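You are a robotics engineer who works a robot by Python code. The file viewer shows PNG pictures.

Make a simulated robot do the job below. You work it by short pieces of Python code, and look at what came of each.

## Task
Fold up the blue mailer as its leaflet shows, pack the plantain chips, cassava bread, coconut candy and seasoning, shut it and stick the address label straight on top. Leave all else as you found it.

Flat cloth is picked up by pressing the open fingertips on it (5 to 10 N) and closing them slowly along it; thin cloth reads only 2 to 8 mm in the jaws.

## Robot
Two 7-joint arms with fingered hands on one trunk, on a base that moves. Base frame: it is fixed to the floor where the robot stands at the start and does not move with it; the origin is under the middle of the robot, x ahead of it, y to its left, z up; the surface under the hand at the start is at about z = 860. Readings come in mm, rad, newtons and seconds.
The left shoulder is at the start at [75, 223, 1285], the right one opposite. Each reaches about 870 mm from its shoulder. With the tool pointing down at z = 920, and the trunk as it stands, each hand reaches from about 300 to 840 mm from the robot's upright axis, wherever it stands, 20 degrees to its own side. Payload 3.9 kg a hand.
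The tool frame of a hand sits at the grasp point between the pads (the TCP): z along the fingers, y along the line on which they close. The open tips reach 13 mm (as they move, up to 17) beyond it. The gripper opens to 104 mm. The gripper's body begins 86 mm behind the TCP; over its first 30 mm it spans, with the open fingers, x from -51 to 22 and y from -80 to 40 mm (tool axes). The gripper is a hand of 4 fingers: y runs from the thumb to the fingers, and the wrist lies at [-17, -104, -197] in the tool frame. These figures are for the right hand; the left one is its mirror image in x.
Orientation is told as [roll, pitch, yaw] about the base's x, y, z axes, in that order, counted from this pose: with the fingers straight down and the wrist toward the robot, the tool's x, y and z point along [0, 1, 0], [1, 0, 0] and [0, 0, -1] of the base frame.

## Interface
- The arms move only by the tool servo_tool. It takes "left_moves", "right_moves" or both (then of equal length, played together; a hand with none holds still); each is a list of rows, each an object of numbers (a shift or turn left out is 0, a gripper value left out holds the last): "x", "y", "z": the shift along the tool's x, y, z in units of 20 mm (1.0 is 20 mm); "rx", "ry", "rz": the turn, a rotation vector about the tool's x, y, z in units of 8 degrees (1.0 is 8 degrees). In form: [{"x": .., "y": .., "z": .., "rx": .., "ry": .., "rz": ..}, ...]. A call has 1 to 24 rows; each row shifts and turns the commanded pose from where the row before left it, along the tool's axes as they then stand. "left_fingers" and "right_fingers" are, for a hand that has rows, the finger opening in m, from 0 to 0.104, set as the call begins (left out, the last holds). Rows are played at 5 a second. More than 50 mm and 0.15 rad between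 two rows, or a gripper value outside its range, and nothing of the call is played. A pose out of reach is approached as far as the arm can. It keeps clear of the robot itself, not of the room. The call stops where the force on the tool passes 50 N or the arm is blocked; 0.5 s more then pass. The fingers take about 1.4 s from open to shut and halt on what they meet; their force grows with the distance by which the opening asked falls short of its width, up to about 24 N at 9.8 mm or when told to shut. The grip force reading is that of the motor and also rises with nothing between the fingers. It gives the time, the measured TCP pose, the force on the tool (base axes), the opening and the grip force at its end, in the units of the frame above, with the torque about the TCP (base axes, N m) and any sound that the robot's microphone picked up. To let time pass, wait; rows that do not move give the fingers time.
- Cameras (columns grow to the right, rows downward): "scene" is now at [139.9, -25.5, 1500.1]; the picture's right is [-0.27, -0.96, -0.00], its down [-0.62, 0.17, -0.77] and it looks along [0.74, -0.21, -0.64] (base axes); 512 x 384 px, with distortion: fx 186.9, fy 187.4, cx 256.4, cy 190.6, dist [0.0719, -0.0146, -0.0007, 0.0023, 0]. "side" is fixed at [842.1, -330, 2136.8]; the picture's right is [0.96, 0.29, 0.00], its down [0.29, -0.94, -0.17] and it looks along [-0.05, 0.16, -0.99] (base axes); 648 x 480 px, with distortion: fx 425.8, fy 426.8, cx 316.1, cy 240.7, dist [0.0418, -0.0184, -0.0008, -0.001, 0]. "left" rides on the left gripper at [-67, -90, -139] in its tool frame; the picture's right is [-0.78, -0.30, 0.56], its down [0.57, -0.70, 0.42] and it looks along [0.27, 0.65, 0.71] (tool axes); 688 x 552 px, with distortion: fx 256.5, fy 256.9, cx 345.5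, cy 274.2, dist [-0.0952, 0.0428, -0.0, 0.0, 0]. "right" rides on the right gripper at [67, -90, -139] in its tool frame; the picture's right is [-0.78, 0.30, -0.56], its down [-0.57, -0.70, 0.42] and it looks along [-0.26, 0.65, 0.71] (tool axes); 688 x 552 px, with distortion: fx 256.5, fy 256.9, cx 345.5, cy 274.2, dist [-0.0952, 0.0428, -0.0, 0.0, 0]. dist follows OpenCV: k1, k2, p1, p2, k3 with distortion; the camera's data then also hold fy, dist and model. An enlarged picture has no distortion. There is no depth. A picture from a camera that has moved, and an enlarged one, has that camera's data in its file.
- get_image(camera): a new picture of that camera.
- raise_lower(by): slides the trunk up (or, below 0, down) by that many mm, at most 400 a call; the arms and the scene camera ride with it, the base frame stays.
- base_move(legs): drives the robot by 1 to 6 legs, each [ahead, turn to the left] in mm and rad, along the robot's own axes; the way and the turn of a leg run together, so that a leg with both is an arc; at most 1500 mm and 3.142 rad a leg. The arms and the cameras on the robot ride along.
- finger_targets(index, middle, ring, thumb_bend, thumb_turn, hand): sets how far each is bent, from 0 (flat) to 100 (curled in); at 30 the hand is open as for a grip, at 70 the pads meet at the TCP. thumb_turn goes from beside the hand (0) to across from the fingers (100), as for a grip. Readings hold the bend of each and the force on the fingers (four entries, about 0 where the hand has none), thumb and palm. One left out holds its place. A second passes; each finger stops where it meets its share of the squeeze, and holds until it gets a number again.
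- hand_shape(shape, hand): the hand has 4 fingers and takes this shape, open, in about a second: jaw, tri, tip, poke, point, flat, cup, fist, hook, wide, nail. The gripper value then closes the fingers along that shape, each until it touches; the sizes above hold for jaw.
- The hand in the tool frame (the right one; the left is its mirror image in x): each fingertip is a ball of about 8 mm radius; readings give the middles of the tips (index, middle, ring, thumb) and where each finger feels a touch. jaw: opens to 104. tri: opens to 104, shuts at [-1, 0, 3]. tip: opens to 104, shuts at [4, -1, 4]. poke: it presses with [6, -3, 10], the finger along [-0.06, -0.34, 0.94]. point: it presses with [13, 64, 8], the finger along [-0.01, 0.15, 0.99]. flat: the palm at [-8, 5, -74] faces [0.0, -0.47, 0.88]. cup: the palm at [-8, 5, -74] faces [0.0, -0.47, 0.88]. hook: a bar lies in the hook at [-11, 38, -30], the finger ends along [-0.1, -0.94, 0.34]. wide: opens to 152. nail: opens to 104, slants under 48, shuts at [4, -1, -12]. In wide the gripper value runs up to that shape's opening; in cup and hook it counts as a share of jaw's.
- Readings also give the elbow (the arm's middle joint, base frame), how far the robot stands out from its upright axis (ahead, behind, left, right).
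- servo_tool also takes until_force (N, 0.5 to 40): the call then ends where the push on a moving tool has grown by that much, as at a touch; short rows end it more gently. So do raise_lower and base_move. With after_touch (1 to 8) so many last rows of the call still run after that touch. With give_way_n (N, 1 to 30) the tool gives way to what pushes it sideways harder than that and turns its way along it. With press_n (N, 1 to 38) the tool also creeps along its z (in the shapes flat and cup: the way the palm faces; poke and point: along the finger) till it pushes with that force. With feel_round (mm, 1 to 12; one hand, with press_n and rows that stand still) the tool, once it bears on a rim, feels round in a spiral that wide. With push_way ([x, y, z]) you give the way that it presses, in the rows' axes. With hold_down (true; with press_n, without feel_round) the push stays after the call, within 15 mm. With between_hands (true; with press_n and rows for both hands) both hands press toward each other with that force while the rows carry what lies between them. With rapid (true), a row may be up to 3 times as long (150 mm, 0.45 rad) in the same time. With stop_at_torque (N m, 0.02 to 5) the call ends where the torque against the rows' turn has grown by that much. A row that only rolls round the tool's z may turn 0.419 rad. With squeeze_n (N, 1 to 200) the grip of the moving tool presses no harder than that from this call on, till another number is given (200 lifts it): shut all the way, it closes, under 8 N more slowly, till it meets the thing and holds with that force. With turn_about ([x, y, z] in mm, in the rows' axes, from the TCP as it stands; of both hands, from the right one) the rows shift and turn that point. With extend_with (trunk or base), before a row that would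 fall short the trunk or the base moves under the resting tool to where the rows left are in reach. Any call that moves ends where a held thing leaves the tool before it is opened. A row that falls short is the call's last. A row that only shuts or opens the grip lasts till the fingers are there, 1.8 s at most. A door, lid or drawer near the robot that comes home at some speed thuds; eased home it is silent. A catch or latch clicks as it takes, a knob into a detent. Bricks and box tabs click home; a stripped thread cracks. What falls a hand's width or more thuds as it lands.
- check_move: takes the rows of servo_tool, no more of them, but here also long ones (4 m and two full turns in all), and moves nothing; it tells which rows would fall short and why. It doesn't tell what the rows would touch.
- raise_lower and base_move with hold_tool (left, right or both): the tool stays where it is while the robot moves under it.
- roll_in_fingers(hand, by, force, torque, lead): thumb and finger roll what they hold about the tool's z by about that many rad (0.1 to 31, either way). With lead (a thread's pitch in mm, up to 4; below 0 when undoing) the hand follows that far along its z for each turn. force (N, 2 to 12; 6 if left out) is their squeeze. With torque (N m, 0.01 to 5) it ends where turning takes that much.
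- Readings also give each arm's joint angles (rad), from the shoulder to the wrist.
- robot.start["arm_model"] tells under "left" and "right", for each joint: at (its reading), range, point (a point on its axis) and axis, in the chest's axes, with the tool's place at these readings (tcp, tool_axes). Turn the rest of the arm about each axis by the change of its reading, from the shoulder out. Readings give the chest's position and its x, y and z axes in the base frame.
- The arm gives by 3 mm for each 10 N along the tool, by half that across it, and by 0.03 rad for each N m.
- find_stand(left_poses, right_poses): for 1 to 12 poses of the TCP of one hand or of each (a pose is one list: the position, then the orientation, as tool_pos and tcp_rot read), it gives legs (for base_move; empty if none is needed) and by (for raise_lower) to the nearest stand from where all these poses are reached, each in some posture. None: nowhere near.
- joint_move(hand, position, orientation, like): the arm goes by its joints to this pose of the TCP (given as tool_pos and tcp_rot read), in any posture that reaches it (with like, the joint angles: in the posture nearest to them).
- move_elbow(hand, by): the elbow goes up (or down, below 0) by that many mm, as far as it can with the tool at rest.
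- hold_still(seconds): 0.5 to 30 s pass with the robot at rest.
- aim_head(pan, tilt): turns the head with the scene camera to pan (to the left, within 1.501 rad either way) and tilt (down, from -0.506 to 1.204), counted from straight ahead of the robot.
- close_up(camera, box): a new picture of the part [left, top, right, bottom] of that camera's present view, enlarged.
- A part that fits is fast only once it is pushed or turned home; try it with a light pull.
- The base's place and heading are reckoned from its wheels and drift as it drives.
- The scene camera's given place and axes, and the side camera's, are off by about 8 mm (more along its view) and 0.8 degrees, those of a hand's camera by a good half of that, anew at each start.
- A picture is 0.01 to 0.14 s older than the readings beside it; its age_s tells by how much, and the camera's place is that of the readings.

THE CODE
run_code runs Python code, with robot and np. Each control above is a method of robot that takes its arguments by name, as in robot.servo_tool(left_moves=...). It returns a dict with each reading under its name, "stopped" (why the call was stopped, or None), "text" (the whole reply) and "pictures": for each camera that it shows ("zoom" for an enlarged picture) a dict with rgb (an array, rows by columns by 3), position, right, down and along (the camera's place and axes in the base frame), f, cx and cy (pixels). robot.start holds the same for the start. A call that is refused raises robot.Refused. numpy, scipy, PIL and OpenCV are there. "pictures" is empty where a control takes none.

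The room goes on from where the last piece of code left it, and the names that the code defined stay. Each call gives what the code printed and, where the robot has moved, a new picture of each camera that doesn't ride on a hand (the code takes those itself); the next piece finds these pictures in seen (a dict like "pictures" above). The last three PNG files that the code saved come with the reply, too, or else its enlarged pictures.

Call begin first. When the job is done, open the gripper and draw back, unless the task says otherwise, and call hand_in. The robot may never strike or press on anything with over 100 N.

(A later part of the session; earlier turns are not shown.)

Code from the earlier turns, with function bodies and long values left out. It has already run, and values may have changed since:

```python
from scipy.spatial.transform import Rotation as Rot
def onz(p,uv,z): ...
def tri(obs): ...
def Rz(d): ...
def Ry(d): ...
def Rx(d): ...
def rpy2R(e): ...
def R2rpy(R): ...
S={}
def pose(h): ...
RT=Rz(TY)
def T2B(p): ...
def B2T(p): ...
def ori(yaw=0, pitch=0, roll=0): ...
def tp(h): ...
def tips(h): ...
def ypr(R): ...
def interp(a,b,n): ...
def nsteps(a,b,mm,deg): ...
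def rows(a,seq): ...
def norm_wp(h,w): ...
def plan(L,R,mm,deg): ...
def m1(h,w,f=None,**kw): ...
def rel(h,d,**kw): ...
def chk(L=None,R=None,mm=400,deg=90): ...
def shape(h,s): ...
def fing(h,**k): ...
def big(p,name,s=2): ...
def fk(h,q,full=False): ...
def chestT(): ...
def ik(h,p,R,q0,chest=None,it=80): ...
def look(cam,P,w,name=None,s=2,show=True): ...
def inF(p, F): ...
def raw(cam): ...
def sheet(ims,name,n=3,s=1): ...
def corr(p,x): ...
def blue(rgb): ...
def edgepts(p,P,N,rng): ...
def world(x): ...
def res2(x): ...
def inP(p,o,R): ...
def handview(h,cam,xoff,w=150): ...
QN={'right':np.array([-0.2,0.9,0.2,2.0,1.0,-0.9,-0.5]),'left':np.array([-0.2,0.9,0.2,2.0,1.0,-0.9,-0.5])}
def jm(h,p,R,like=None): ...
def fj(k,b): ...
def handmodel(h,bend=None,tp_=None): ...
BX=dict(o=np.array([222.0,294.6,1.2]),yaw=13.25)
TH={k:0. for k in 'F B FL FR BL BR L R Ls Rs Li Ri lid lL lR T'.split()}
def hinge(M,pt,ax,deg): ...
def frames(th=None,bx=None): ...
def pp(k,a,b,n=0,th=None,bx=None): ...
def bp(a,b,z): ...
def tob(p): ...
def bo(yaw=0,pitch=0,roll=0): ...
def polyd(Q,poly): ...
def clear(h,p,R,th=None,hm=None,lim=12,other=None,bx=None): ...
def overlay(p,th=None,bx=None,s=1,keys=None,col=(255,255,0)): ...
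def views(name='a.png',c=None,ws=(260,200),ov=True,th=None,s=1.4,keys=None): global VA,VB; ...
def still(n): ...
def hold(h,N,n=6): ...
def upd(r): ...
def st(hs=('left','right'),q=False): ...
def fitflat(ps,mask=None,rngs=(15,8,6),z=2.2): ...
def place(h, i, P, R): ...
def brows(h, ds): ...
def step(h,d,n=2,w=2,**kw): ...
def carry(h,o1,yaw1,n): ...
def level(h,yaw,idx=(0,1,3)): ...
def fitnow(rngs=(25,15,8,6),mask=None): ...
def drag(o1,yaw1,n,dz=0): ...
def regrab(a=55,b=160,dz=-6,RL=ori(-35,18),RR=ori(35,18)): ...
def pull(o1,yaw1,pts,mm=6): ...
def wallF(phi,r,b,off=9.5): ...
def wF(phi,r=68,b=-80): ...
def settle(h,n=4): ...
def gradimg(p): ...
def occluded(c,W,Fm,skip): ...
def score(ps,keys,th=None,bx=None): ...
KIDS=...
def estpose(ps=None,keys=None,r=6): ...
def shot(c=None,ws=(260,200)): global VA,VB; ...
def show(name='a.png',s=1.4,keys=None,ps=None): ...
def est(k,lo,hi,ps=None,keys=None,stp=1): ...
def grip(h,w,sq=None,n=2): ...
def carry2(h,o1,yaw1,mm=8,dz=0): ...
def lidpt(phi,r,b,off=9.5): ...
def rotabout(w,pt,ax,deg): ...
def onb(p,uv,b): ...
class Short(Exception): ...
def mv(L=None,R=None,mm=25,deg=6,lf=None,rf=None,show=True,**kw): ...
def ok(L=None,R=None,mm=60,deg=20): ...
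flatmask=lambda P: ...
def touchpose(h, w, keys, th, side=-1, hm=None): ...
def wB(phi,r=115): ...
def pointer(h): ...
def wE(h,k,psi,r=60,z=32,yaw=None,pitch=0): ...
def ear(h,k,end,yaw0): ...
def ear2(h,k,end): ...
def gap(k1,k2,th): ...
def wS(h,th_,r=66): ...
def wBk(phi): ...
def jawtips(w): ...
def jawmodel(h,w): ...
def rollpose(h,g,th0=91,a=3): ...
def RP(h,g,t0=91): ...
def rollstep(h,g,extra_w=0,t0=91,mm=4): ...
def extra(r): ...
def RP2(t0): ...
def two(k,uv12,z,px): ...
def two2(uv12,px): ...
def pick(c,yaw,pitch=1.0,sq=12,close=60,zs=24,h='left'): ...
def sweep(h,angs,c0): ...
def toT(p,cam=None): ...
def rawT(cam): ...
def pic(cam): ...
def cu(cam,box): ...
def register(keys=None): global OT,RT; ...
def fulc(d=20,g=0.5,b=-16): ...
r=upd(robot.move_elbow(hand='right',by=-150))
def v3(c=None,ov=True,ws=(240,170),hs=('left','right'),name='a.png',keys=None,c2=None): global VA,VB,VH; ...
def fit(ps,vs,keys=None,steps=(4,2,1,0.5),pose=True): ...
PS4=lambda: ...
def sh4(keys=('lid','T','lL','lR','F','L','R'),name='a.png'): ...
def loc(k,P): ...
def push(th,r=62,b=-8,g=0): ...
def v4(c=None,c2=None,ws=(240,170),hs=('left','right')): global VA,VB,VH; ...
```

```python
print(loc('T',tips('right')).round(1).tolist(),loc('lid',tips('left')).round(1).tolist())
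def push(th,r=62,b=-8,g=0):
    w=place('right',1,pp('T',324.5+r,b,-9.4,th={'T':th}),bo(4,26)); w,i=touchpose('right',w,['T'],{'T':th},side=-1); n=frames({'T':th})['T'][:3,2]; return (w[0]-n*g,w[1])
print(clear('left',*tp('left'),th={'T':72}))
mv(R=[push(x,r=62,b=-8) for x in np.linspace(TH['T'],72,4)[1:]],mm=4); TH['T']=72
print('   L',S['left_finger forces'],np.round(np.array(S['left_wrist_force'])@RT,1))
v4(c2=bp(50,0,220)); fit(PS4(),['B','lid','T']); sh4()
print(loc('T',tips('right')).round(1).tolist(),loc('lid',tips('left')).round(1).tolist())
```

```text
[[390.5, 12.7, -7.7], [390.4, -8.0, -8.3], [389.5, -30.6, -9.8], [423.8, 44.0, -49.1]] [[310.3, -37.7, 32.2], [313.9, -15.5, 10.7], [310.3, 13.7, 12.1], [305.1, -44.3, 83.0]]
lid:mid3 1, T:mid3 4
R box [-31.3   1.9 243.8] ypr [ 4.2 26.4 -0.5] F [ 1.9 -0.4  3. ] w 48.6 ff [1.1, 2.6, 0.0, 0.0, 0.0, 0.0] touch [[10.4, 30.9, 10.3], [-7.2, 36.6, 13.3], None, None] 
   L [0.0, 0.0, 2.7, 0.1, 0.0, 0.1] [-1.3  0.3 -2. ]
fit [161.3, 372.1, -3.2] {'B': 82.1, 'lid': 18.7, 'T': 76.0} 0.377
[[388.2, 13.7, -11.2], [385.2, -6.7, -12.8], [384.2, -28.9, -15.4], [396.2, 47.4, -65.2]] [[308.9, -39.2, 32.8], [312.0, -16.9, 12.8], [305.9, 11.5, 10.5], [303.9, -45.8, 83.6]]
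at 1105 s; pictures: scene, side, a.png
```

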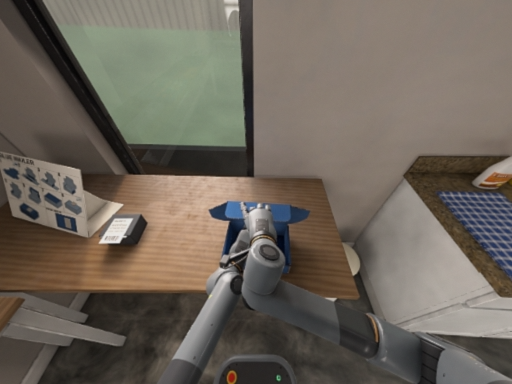

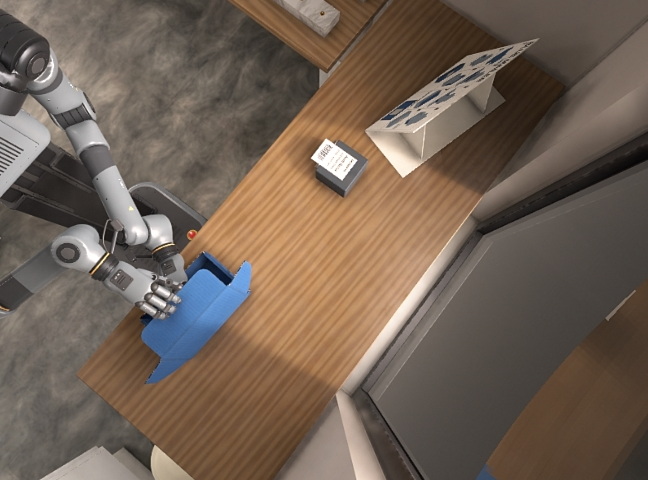

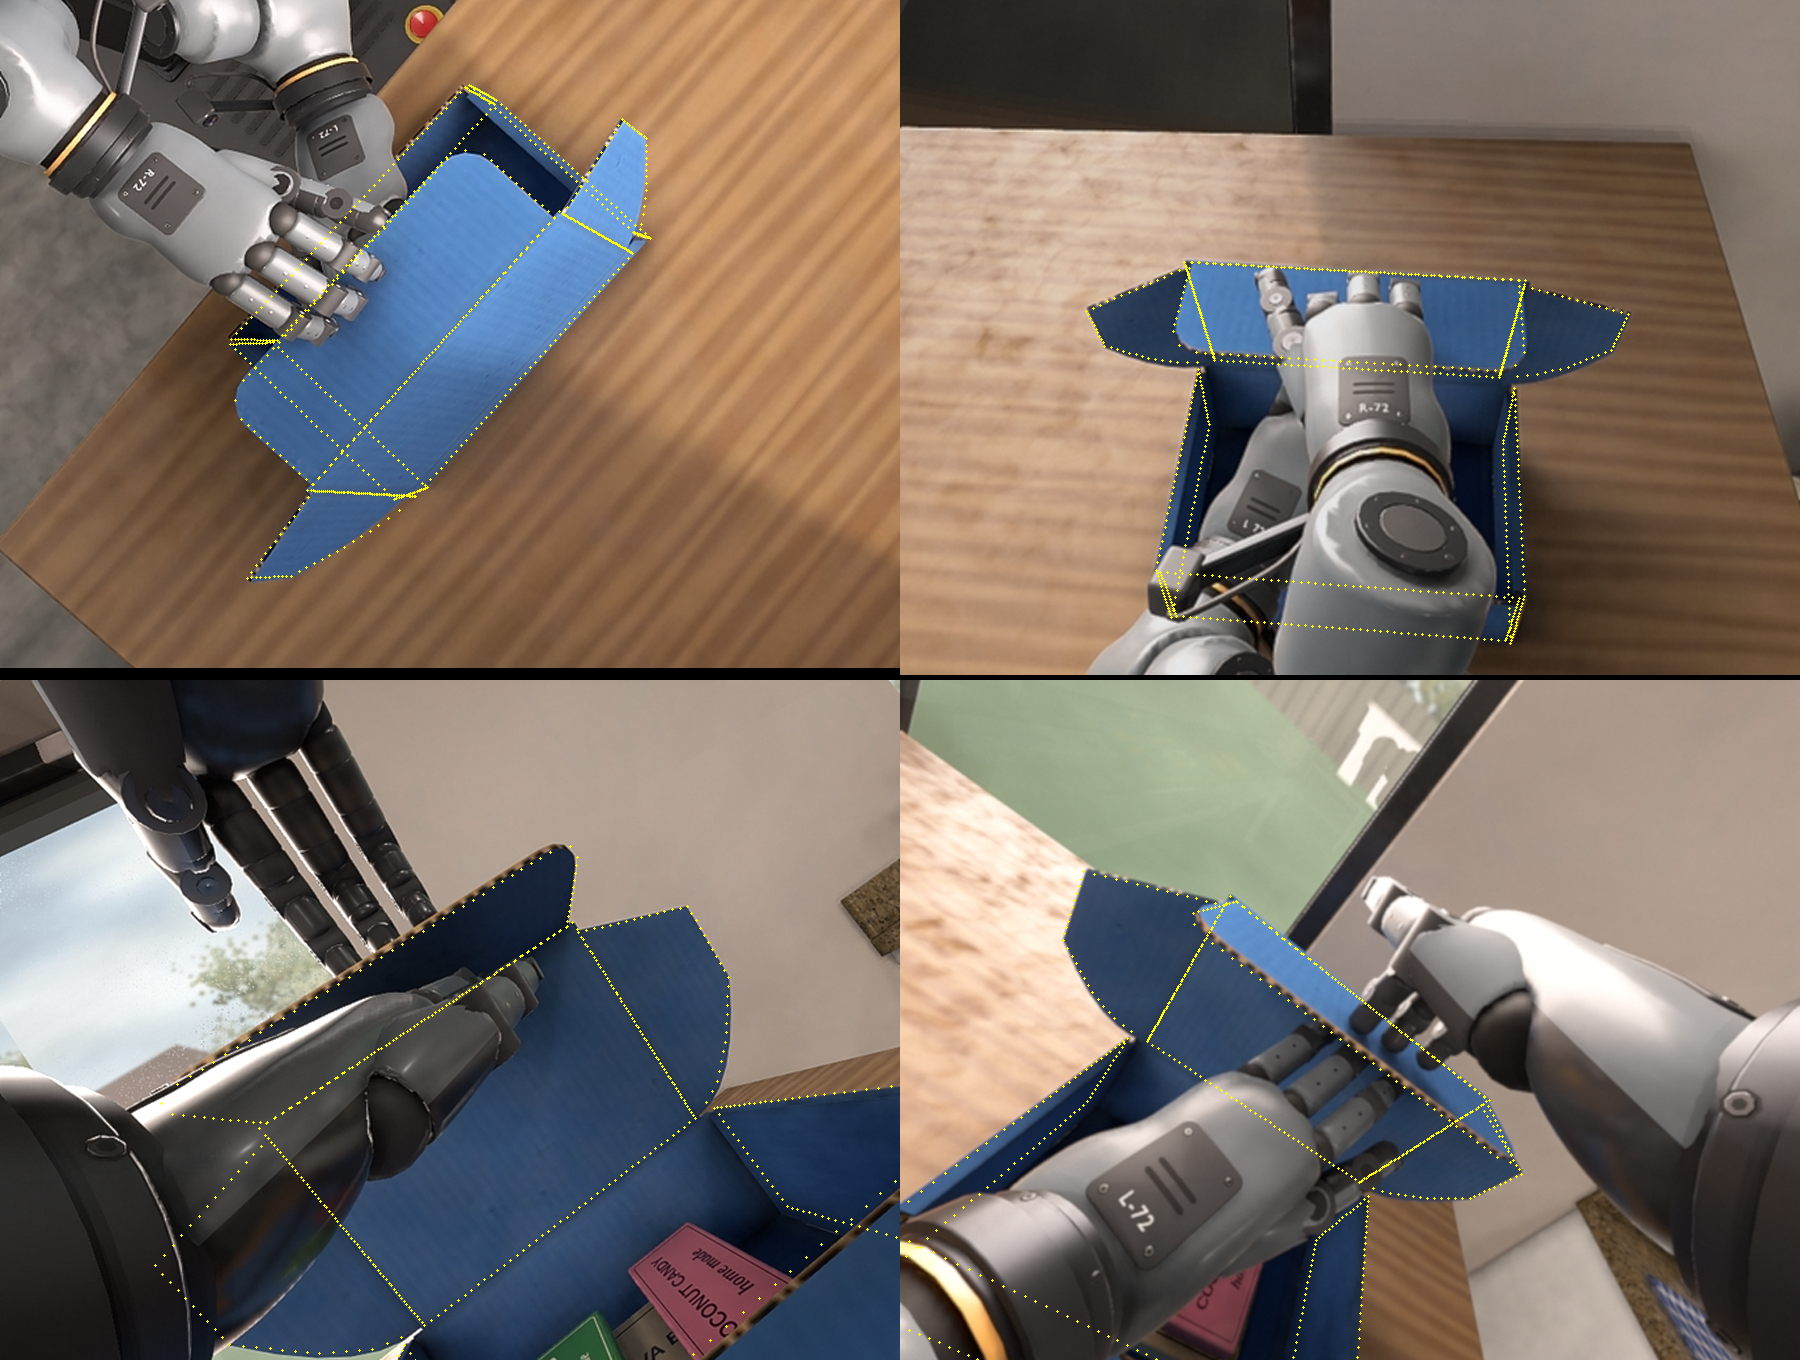

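```python
TH['T']=74
e=frames()['lid'][:3,0]; nl=frames()['lid'][:3,2]; p,R=tp('left'); w=(p-e*42+nl*1.0,R)
print(clear('left',*w,th={'T':104},lim=25)); print(clear('right',*push(104),th={'T':104},other=w,lim=15))
mv(L=w,mm=6)
def push(th,r=62,b=-8,g=0):
    w=place('right',1,pp('T',324.5+r,b,-12,th={'T':th}),bo(4,26+(th-74)*0.3)); return w
mv(R=[push(x,r=60) for x in np.linspace(TH['T'],102,5)[1:]],mm=4); TH['T']=102
print('   L',S['left_finger forces'],np.round(np.array(S['left_wrist_force'])@RT,1))
v4(c2=bp(50,0,200)); fit(PS4(),['B','lid','T']); sh4()
print(loc('T',tips('right')).round(1).tolist(),loc('lid',tips('left')).round(1).tolist())
```

```text
F:wrist 22, lid:ring3 2, T:mid1 23
T:mid3 -0, other:idx3-mid1 29
L box [ 8.1 -5.6 92.1] ypr [-22.3  50.4   0. ] F [-2.   0.3  0.2] w 96.1 ff [0.0, 0.0, 2.5, 0.1, 0.0, 0.0] touch [None, None, [43.6, 105.1, -22.5], None] 
R box [-30.    1.8 212.2] ypr [ 4.  34.4  0.1] F [-0.  -1.2  3.2] w 47.1 ff [0.0, 3.6, 0.0, 0.0, 0.0, 0.0] touch [None, [-16.9, 35.8, 13.9], None, None] 
   L [0.0, 0.0, 1.0, 0.0, 0.0, 0.1] [-0.2  0.6  0.8]
fit [161.3, 372.1, -3.4] {'B': 81.8, 'lid': 19.7, 'T': 101.0} 0.401
[[384.7, 14.2, -12.4], [381.9, -6.3, -13.1], [381.6, -29.3, -14.6], [377.8, 45.9, -67.3]] [[269.6, -37.3, 32.4], [272.5, -15.0, 12.5], [264.7, 12.5, 11.0], [265.0, -44.1, 83.2]]
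at 1109 s; pictures: scene, side, a.png
```

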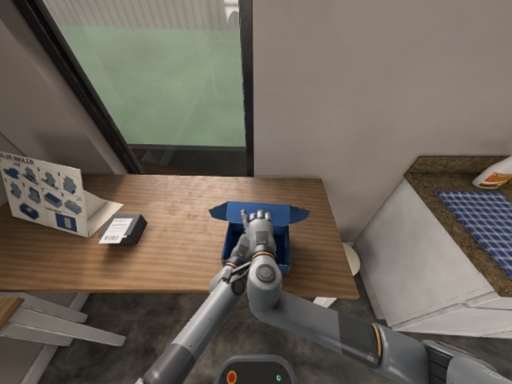

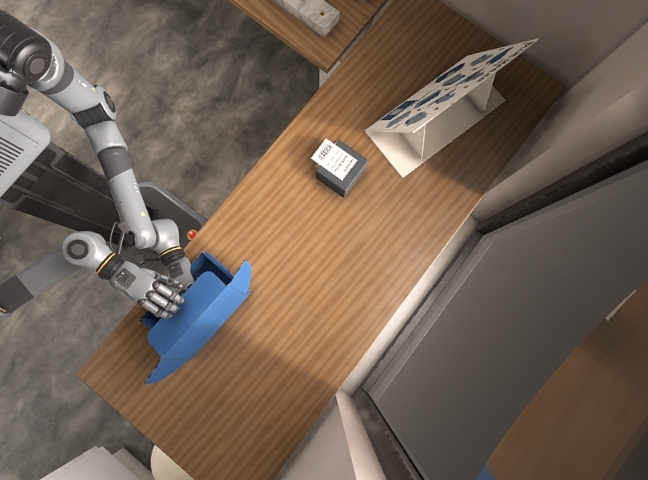

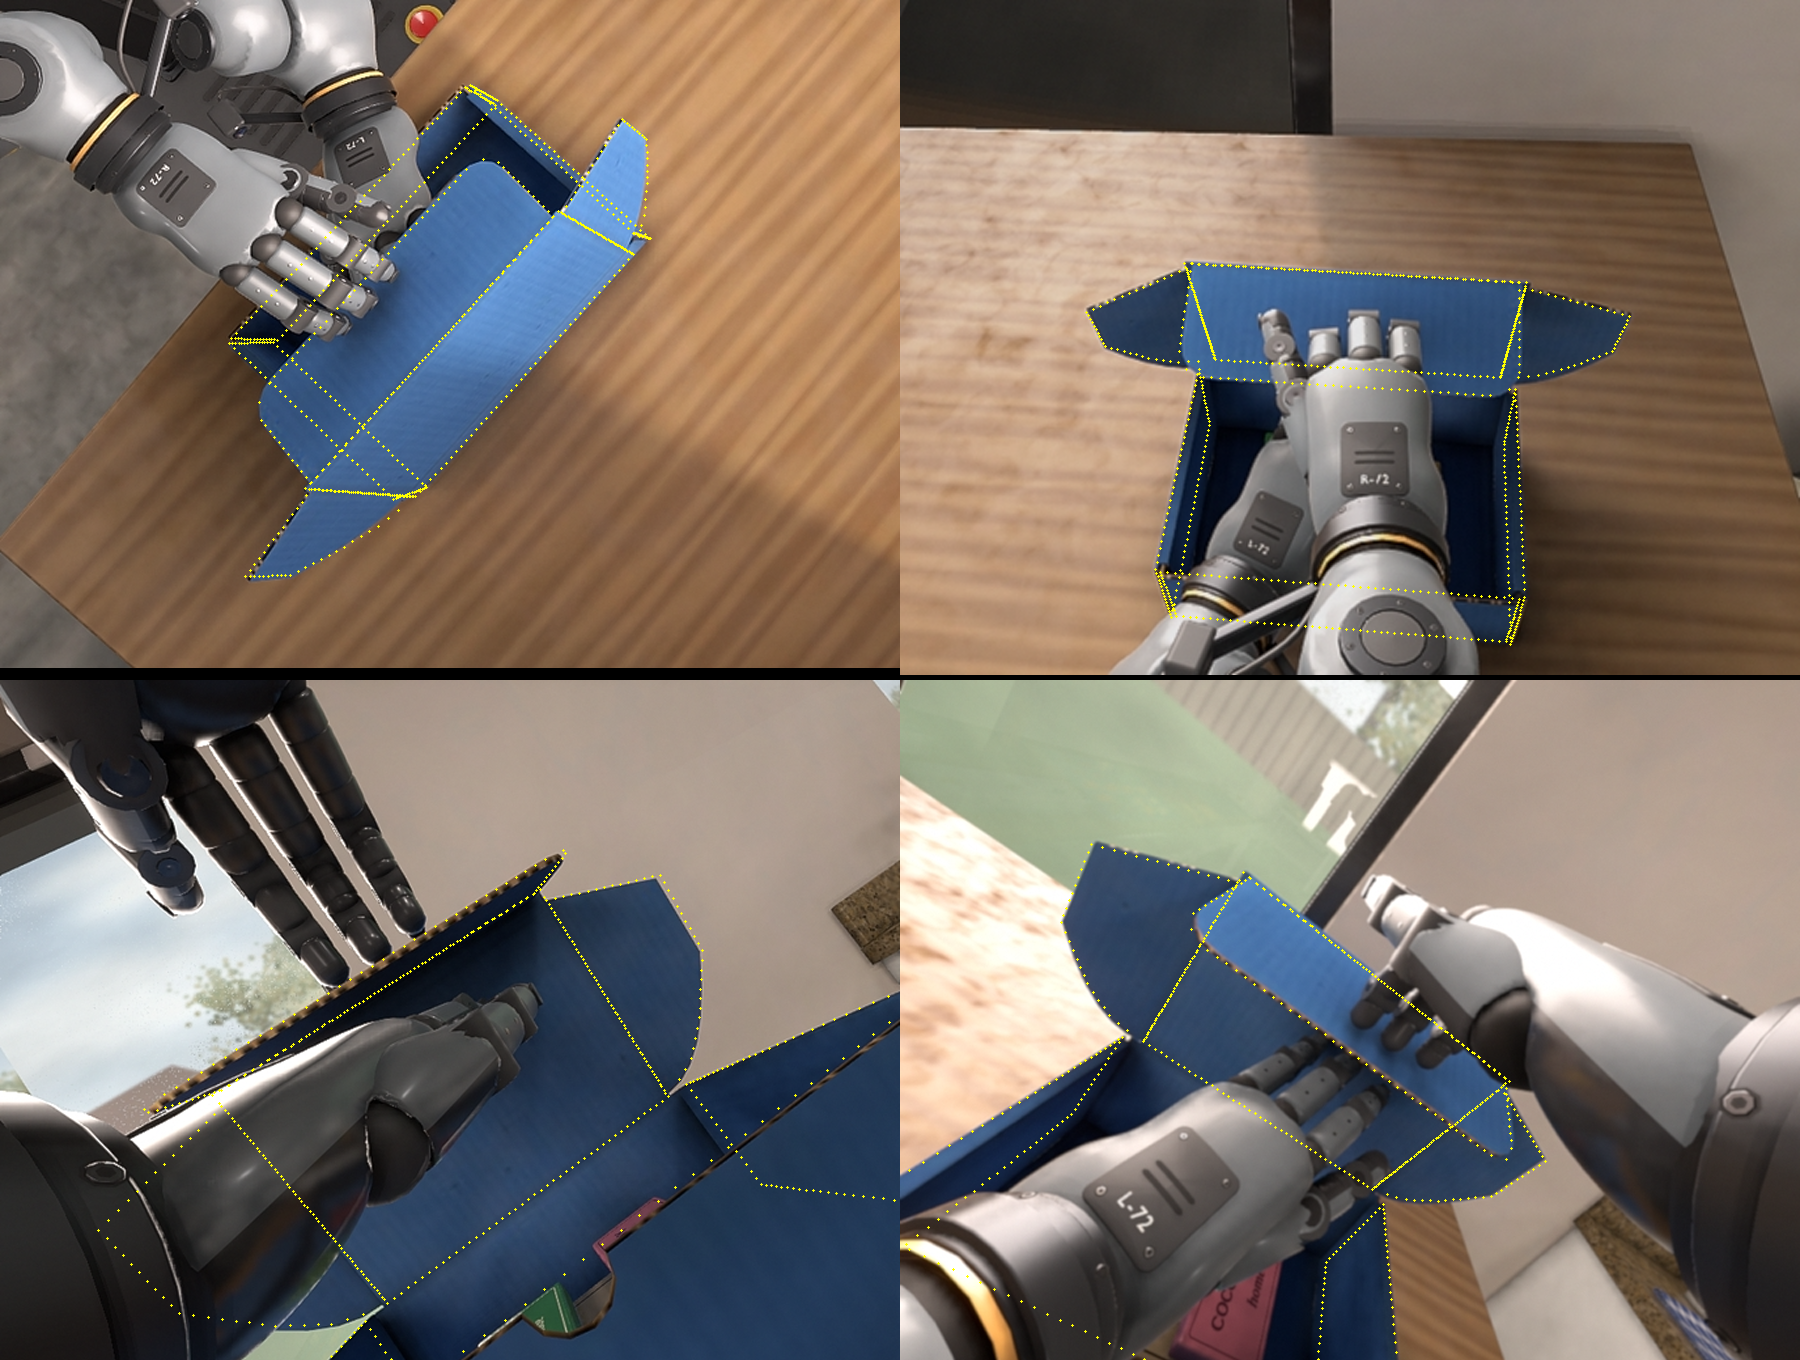

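```python
mv(R=[push(x,r=62) for x in (85,70,55)],mm=6)
rel('right',[-10,0,50],mm=12)
p,R=tp('left')
mv(L=[(p+[-60,25,10],R),(p+[-120,120,30],R)],R=[(bp(-30,-100,340),bo(15,25)),(bp(-40,-260,300),bo(40,25))])
TH['T']=65; TH['lid']=8; TH['B']=84
v4(c2=bp(50,0,200),hs=()); est('lid',0,20); est('T',50,85); fit(PS4(),['B','lid','T','lL','lR','F']); sh4()
```

```text
R box [-25.1  -0.1 264.7] ypr [ 3.7 19.6  0.2] F [ 0.5 -0.8  1.3] w 47.1 ff [0.0, 0.9, 0.1, 0.1, 0.0, 0.1] touch [None, [-6.9, 32.9, 12.5], None, None] 
R box [-36.7  -1.4 313.5] ypr [ 3.8 19.7  0.2] F [-0.   0.3  0.7] w 47.1 ff [0.0, 0.0, 0.0, 0.0, 0.0, 0.1]  
  >> right hand out of reach, approached as far as the arm can: row 7 (row 7: the arm would meet the robot's body; short by 20.0 mm and 0.052 rad)
L box [-72.   42.5 107.2] ypr [-22.   50.   -0.2] F [-0.1 -0.   0.3] w 96.1 ff [0.0, 0.1, 0.1, 0.0, 0.0, 0.0]  q [-0.4, 0.35, -0.67, 1.91, 0.93, 0.2, -0.87] elb [-382.  674.  290.]
R box [ -28.8 -126.8  333. ] ypr [19.3 25.  -0. ] F [-0.9  0.6  0.4] w 47.1 ff [0.1, 0.0, 0.0, 0.1, 0.1, 0.0]  q [-0.27, -0.1, -0.4, 2.51, -0.12, -1.21, -0.1] elb [-329.  191.  272.]
Traceback (most recent call last):
  File "code127", line 4, in <module>
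    mv(L=[(p+[-60,25,10],R),(p+[-120,120,30],R)],R=[(bp(-30,-100,340),bo(15,25)),(bp(-40,-260,300),bo(40,25))])
    ~~^^^^^^^^^^^^^^^^^^^^^^^^^^^^^^^^^^^^^^^^^^^^^^^^^^^^^^^^^^^^^^^^^^^^^^^^^^^^^^^^^^^^^^^^^^^^^^^^^^^^^^^^^
  File "code45", line 11, in mv
    st(list(P),True); raise Short()
                      ^^^^^^^^^^^^^
Short
at 1116 s; pictures: scene, side
```

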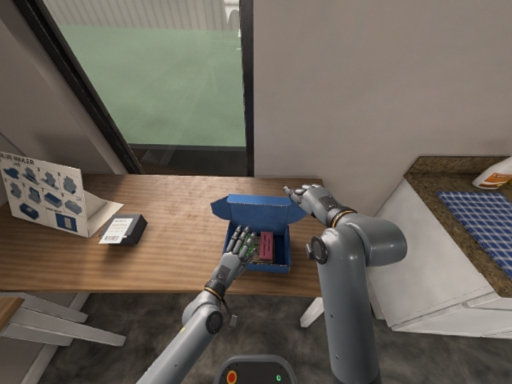

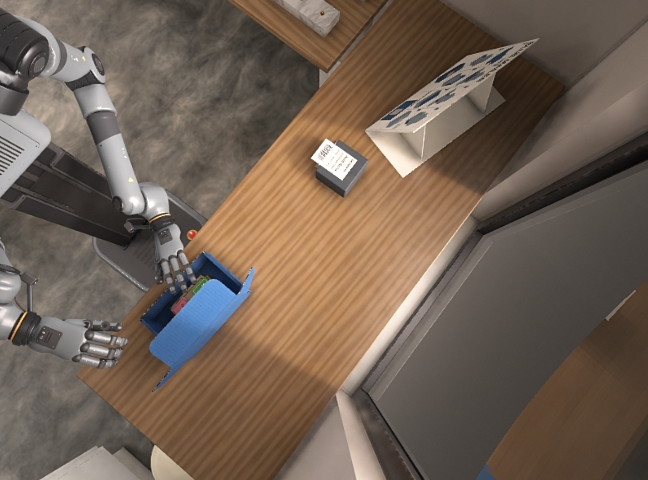

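```python
w=(bp(20,-290,280),bo(50,25)); ok(R=w); mv(R=w)
r=upd(robot.move_elbow(hand='right',by=60)); extra(r); st(['right'],True)
TH['T']=65; TH['lid']=8; TH['B']=84
v4(c2=bp(50,0,200),hs=('right',)); est('lid',0,20); est('T',50,85); fit(PS4(),['B','lid','T','lL','lR','F']); sh4()
```

```text
CHK right hand would fall short: row 1, 2, 3 (row 1: the arm would meet the robot's body; short by 57.0 mm and 0.175 rad; another posture of the arm reaches the last pose; with extend_with the robot looks for a place from which the rows are in reach) | right fingertips at the last pose, as now bent (base frame): [[447.0, -657.0, 1152.0], [454.0, -677.0, 1151.0], [466.0, -696.0, 1155.0], [431.0, -629.0, 
  >> right hand out of reach, approached as far as the arm can: row 1 (row 1: the arm would meet the robot's body; short by 18.0 mm and 0.052 rad)
R box [ -27.9 -130.3  332.7] ypr [19.7 25.  -0.1] F [ 0.3 -0.3 -0.1] w 47.1 ff [0.0, 0.0, 0.0, 0.1, 0.0, 0.1]  q [-0.27, -0.13, -0.38, 2.51, -0.1, -1.22, -0.15] elb [-327.  207.  272.]
Traceback (most recent call last):
  File "code128", line 1, in <module>
    w=(bp(20,-290,280),bo(50,25)); ok(R=w); mv(R=w)
                                            ~~^^^^^
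  File "code45", line 11, in mv
    st(list(P),True); raise Short()
                      ^^^^^^^^^^^^^
Short
at 1116 s; pictures: scene, side
```

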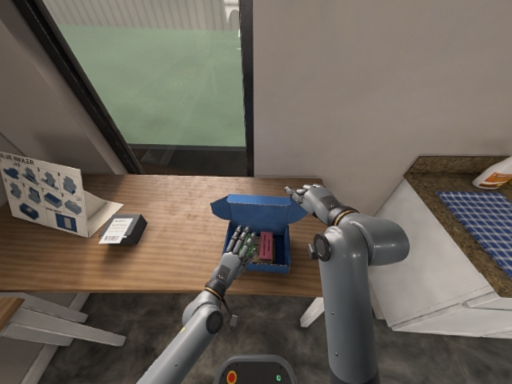

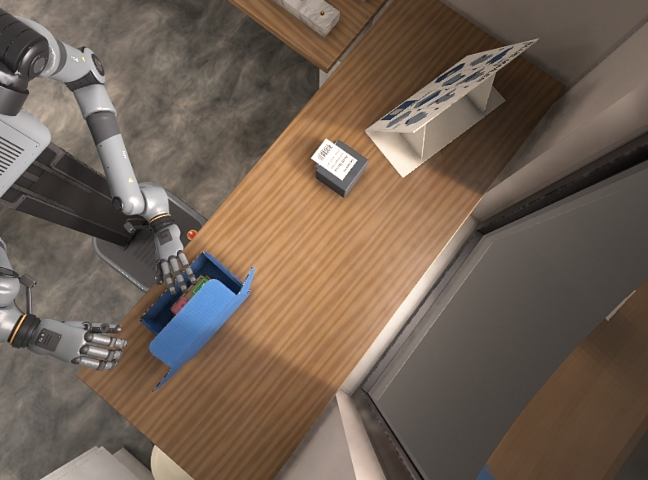

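```python
def jpath(h,p,R,like,n=10):
    q1,e1,e2,m=ik(h,p,R,like,it=100); q0=np.array(S[h+'_joint angles']); c,C=chestT(); print('q1',q1.round(2).tolist(),round(e1,1),round(m,2))
    for t in np.linspace(0,1,n+1):
        P,Q,pts,ax=fk(h,q0+(q1-q0)*t,True); print(round(t,1),tob(c+C@P).round().tolist(),'elb',(c+C@pts[3]).round().tolist(),clear(h,c+C@P,C@Q,lim=50,other=True))
    return q1
TH['T']=65; TH['lid']=8; TH['B']=84
print(QN)
w=(bp(0,-300,330),bo(50,25)); q1=jpath('right',*w,[-0.32,0.97,0.34,2.22,1.42,-0.94,-0.36])
```

```text
{'right': array([-0.2,  0.9,  0.2,  2. ,  1. , -0.9, -0.5]), 'left': array([-0.2,  0.9,  0.2,  2. ,  1. , -0.9, -0.5])}
q1 [-0.23, 0.85, 0.35, 2.19, 1.59, -1.07, -0.61] 0.0 0.32
0.0 [-28.0, -130.0, 333.0] elb [-327.0, 204.0, 272.0] 
0.1 [-26.0, -136.0, 306.0] elb [-328.0, 174.0, 269.0] T:idx3 38
0.2 [-24.0, -147.0, 282.0] elb [-328.0, 143.0, 268.0] T:idx3 22
0.3 [-24.0, -163.0, 264.0] elb [-327.0, 113.0, 271.0] T:idx3 27
0.4 [-22.0, -181.0, 252.0] elb [-326.0, 83.0, 277.0] T:idx2 42
0.5 [-21.0, -203.0, 247.0] elb [-324.0, 54.0, 286.0] 
0.6 [-18.0, -225.0, 249.0] elb [-322.0, 26.0, 298.0] 
0.7 [-14.0, -247.0, 258.0] elb [-319.0, -1.0, 312.0] 
0.8 [-10.0, -267.0, 275.0] elb [-315.0, -26.0, 330.0] 
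0.9 [-5.0, -285.0, 299.0] elb [-311.0, -49.0, 349.0] 
1.0 [-0.0, -300.0, 330.0] elb [-307.0, -69.0, 371.0]
at 1116 s; pictures: none, as the robot has not moved
```

```python
q0=np.array(S['right_joint angles'])
for t,w in ((0.33,(bp(0,-170,350),bo(28,25))),(0.66,(bp(0,-240,345),bo(40,25))),(1.0,(bp(0,-300,330),bo(50,25)))):
    lk=q0+(q1-q0)*t; qq,e1,e2,m=ik('right',*w,lk,it=100); c,C=chestT(); qa=np.array(S['right_joint angles'])
    cl=[clear('right',c+C@fk('right',qa+(qq-qa)*s)[0],C@fk('right',qa+(qq-qa)*s)[1],lim=40) for s in np.linspace(0,1,6)]; print(cl)
    assert not any(cl)
    jm('right',*w,like=lk)
st(['right'],True)
v4(c2=bp(50,0,200),hs=('right',)); est('lid',0,20); est('T',50,85); fit(PS4(),['B','lid','T','lL','lR','F']); sh4()
```

```text
['', '', '', '', '', '']
ik [-0.12, 0.47, -0.15, 2.5, 0.44, -1.14, 0.12] 0.0 0.0 0.01
R box [  -0.3 -169.   351. ] ypr [28.2 25.2  0. ] F [ 1.4 -0.4 -0.8] w 47.1 ff [0.0, 0.0, 0.0, 0.1, 0.0, 0.0]  
['', '', '', '', '', '']
ik [-0.21, 0.7, 0.19, 2.4, 1.1, -1.04, -0.23] 0.0 0.0 0.11
R box [   0.3 -240.5  344.1] ypr [40.  25.2 -0.1] F [ 0.5  0.4 -0.1] w 47.1 ff [0.0, 0.1, 0.0, 0.0, 0.1, 0.0]  
['', '', '', '', '', '']
ik [-0.22, 0.83, 0.35, 2.19, 1.57, -1.09, -0.61] 0.0 0.0 0.32
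R box [   0.1 -301.   330.8] ypr [50.2 25.3 -0. ] F [1.  1.  0.8] w 47.1 ff [0.1, 0.0, 0.0, 0.0, 0.0, 0.1]  
R box [   0.1 -301.   330.8] ypr [50.2 25.3 -0. ] F [1.  1.  0.8] w 47.1 ff [0.1, 0.0, 0.0, 0.0, 0.0, 0.1]  q [-0.22, 0.81, 0.35, 2.19, 1.57, -1.1, -0.62] elb [-303.  -64.  360.]
lid [(4.0, 0.551), (17.0, 0.205)] med 0.181
T [(65.0, 0.752), (85.0, 0.457)] med 0.459
fit [161.3, 372.1, -3.4] {'B': 85.4, 'lid': 1.5, 'T': 67.5, 'lL': 18.0, 'lR': 0.0, 'F': 88.5} 0.54
at 1122 s; pictures: scene, side, a.png
```

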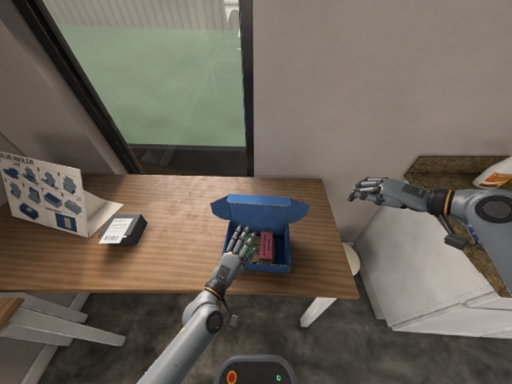

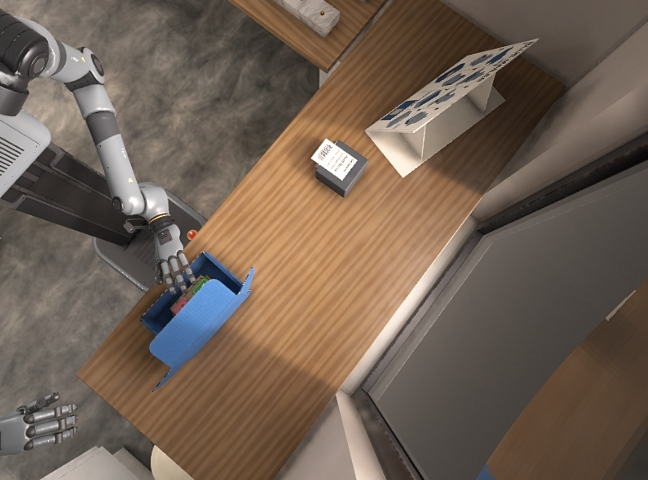

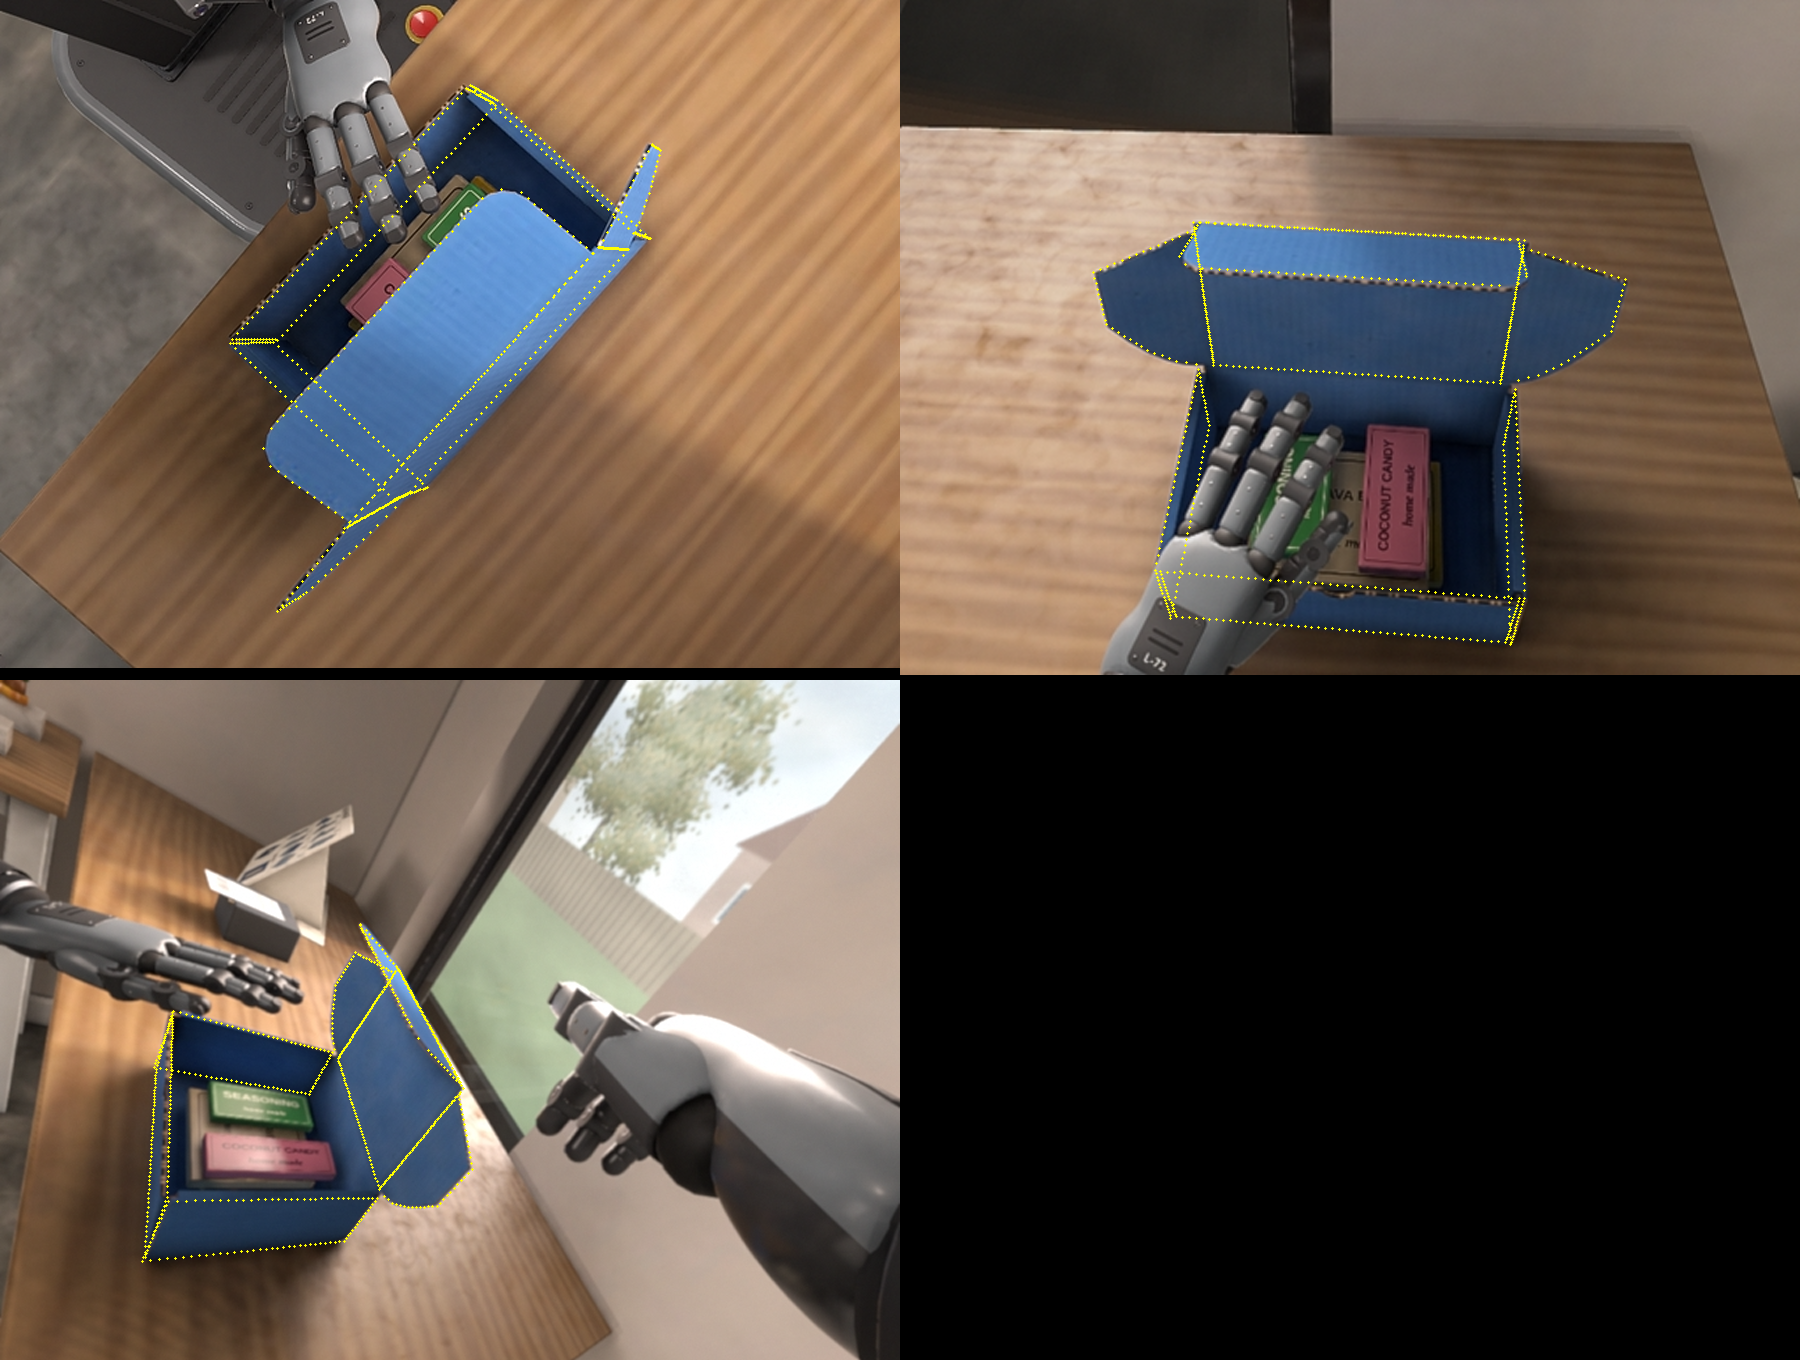

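```python
TH['F']=87.5
mv(L=(bp(-90,30,150),bo(-15,15)))
shape('left','jaw'); grip('left',36)
r=upd(robot.raise_lower(by=-110,hold_tool='both')); extra(r); print(chestT()[0])
def holdF(h,b,dz=0): return (pp('F',-81.5-58,b)+[0,0,dz],bo(0))
def flap(h,th,r,s,g=0,psi=0,i=2,tilt=0):
    sg=-1 if h=='right' else 1; k='lR' if h=='right' else 'lL'
    R=bo(sg*psi,0,-sg*90); R=Rot.from_rotvec(np.radians(-tilt)*(Rz(BX['yaw'])@[0,1,0])).as_matrix()@R
    return place(h,i,pp(k,165+s,sg*(114.5+r),-10-g,th={k:th}),R)
hl=holdF('left',-45); print(clear('left',*hl,lim=20)); ok(L=[holdF('left',-45,70),hl])
for th,r_,s_ in ((0,44,44),(30,44,44),(60,50,52),(90,55,60),(125,55,60)):
    w=flap('right',th,r_,s_); q,e1,e2,m=ik('right',*w,S['right_joint angles']); print(th,tob(w[0]).round(),clear('right',*w,th={'lR':th},lim=20,other=hl),'|',clear('left',*hl,th={'lR':th},lim=20),q.round(2).tolist(),round(m,2))
w0=flap('right',0,44,44,g=12)
WR=[(bp(60,-330,220),bo(10,10,50)),(w0[0]+[0,-80,10],w0[1]),w0]
for w in WR: print(clear('right',*w,lim=30))
ok(R=WR+[flap('right',*x) for x in ((30,44,44),(60,50,52),(90,55,60),(125,55,60))])
```

```text
L box [-90.3  31.  148.8] ypr [-15.1  15.   -0.2] F [-0.6 -0.3  0.8] w 96.1 ff [0.1, 0.0, 0.1, 0.0, 0.0, 0.0]  
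L box [-91.3  31.7 148.9] ypr [-15.3  15.3  -0.1] F [0.5 0.  0.6] w 36.2 ff [0.1, 0.1, 0.1, 0.1, 0.0, 0.0]  
[-350.9  376.9  443.8]
F:ring3 16
CHK every row is in reach | left fingertips at the last pose, as now bent (base frame): [[448.0, -433.0, 914.0], [456.0, -415.0, 914.0], [465.0, -396.0, 918.0], [403.0, -404.0, 915.0]]
0 [  64. -160.  161.] lR:mid3 -4 | F:ring3 16 [-0.01, 0.3, 0.15, 1.73, 1.74, -0.97, 0.23] 0.7
30 [  41. -159.  162.] lR:mid3 -5 | F:ring3 16 [-0.08, 0.3, 0.15, 1.81, 1.74, -0.96, 0.24] 0.7
60 [  16. -149.  172.] lR:mid3 -5 | F:ring3 16 [-0.17, 0.3, 0.12, 1.93, 1.73, -0.92, 0.27] 0.59
90 [   0. -126.  181.] lR:mid3 -3 | F:ring3 16 [-0.22, 0.32, 0.05, 2.02, 1.7, -0.84, 0.32] 0.49
125 [  4. -92. 180.] lR:idx3 -0 | F:ring3 16 [-0.2, 0.34, -0.05, 2.03, 1.65, -0.73, 0.35] 0.48


lR:mid3 8
CHK every row is in reach | right fingertips at the last pose, as now bent (base frame): [[522.0, -507.0, 1049.0], [519.0, -505.0, 1028.0], [522.0, -510.0, 1006.0], [520.0, -560.0, 1082.0]]
at 1131 s; pictures: scene, side
```

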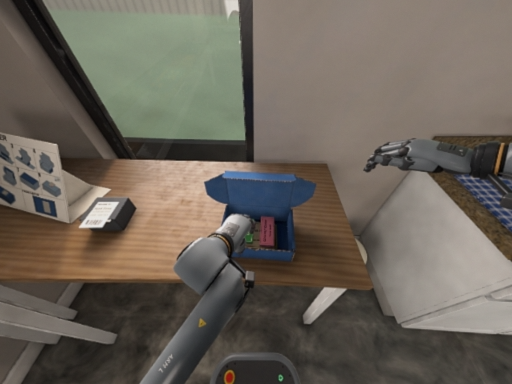

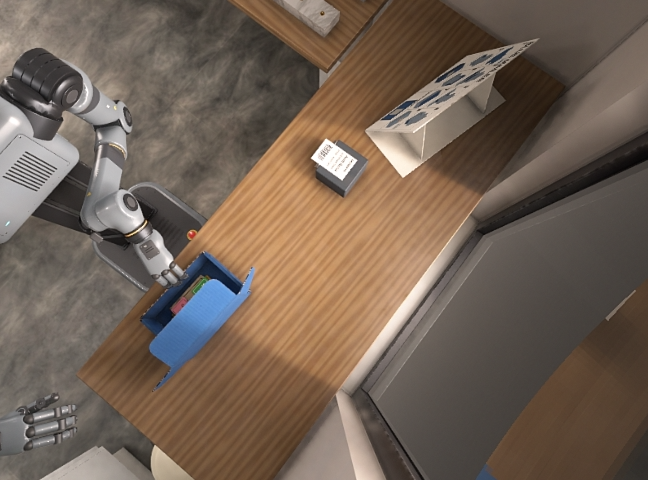

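```python
fing('right',index=44,middle=45,ring=48); settle('right'); print(S['right_fingertips'])
w0=flap('right',0,44,44,g=10)
mv(L=[holdF('left',-45,70),holdF('left',-45,70)],R=[(bp(60,-330,220),bo(10,10,50)),(w0[0]+[0,-80,10],w0[1])],mm=20)
mv(L=holdF('left',-45,2),mm=12)
grip('left',0,sq=24)
hold('left',18,8)
mv(R=w0,mm=12)
v4(c=bp(30,0,130),c2=bp(60,-120,150)); fit(PS4(),['B','lid','lR','F']); sh4()
print(loc('lR',tips('right')).round(1).tolist())
```

```text
[[10.9, 40.5, 4.4], [-11.0, 40.2, 3.0], [-33.3, 36.5, 1.2], [43.0, 55.7, -46.2]]
L box [-83.3 -44.4 129.9] ypr [-0.3  0.1  0. ] F [ 1.2 -0.1  0. ] w 36.2 ff [0.1, 0.0, 0.1, 0.0, 0.1, 0.0]  
R box [  79.  -242.5  170. ] ypr [ 0.2 -0.1 89.8] F [ 0.3 -1.   0.4] w 45.6 ff [0.0, 0.0, 0.0, 0.1, 0.1, 0.1]  
L box [-83.5 -45.2  61.1] ypr [ 0.4 -0.   0.1] F [-0.2 -0.8  0. ] w 36.2 ff [0.1, 0.0, 0.0, 0.1, 0.0, 0.0]  
L box [-83.7 -46.7  59.5] ypr [0.3 0.1 0.2] F [ 0.5  0.2 -0.4] w 0.1 ff [12.6, 6.1, 3.8, 0.0, 21.9, 0.0] touch [[-7.1, -0.2, 3.3], [11.2, -0.2, 4.2], [29.9, -0.9, 1.0], [0.0, -4.0, 2.0]] 
L box [-83.4 -47.2  58.7] ypr [ 0.   0.5 -0.1] F [-0.1  2.9 18.2] w 0.1 ff [15.0, 7.3, 4.5, 0.0, 25.3, 0.0] touch [[-6.3, -0.7, 3.7], [11.0, -1.0, 2.7], [29.8, -1.1, 1.2], [-0.3, -4.6, 2.0]] 
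R box [  76.1 -160.3  161.1] ypr [ 0.2  0.2 90.1] F [ 1.1 -0.4 -0.6] w 45.6 ff [0.0, 0.1, 0.0, 0.0, 0.0, 0.0]  
fit [159.8, 372.1, -3.6] {'B': 86.1, 'lid': 0.2, 'lR': 2.5, 'F': 86.5} 0.446
[[254.4, -154.2, -27.5], [232.6, -155.5, -28.7], [210.1, -157.4, -26.6], [287.4, -204.1, -43.0]]
at 1146 s; pictures: scene, side, a.png
```

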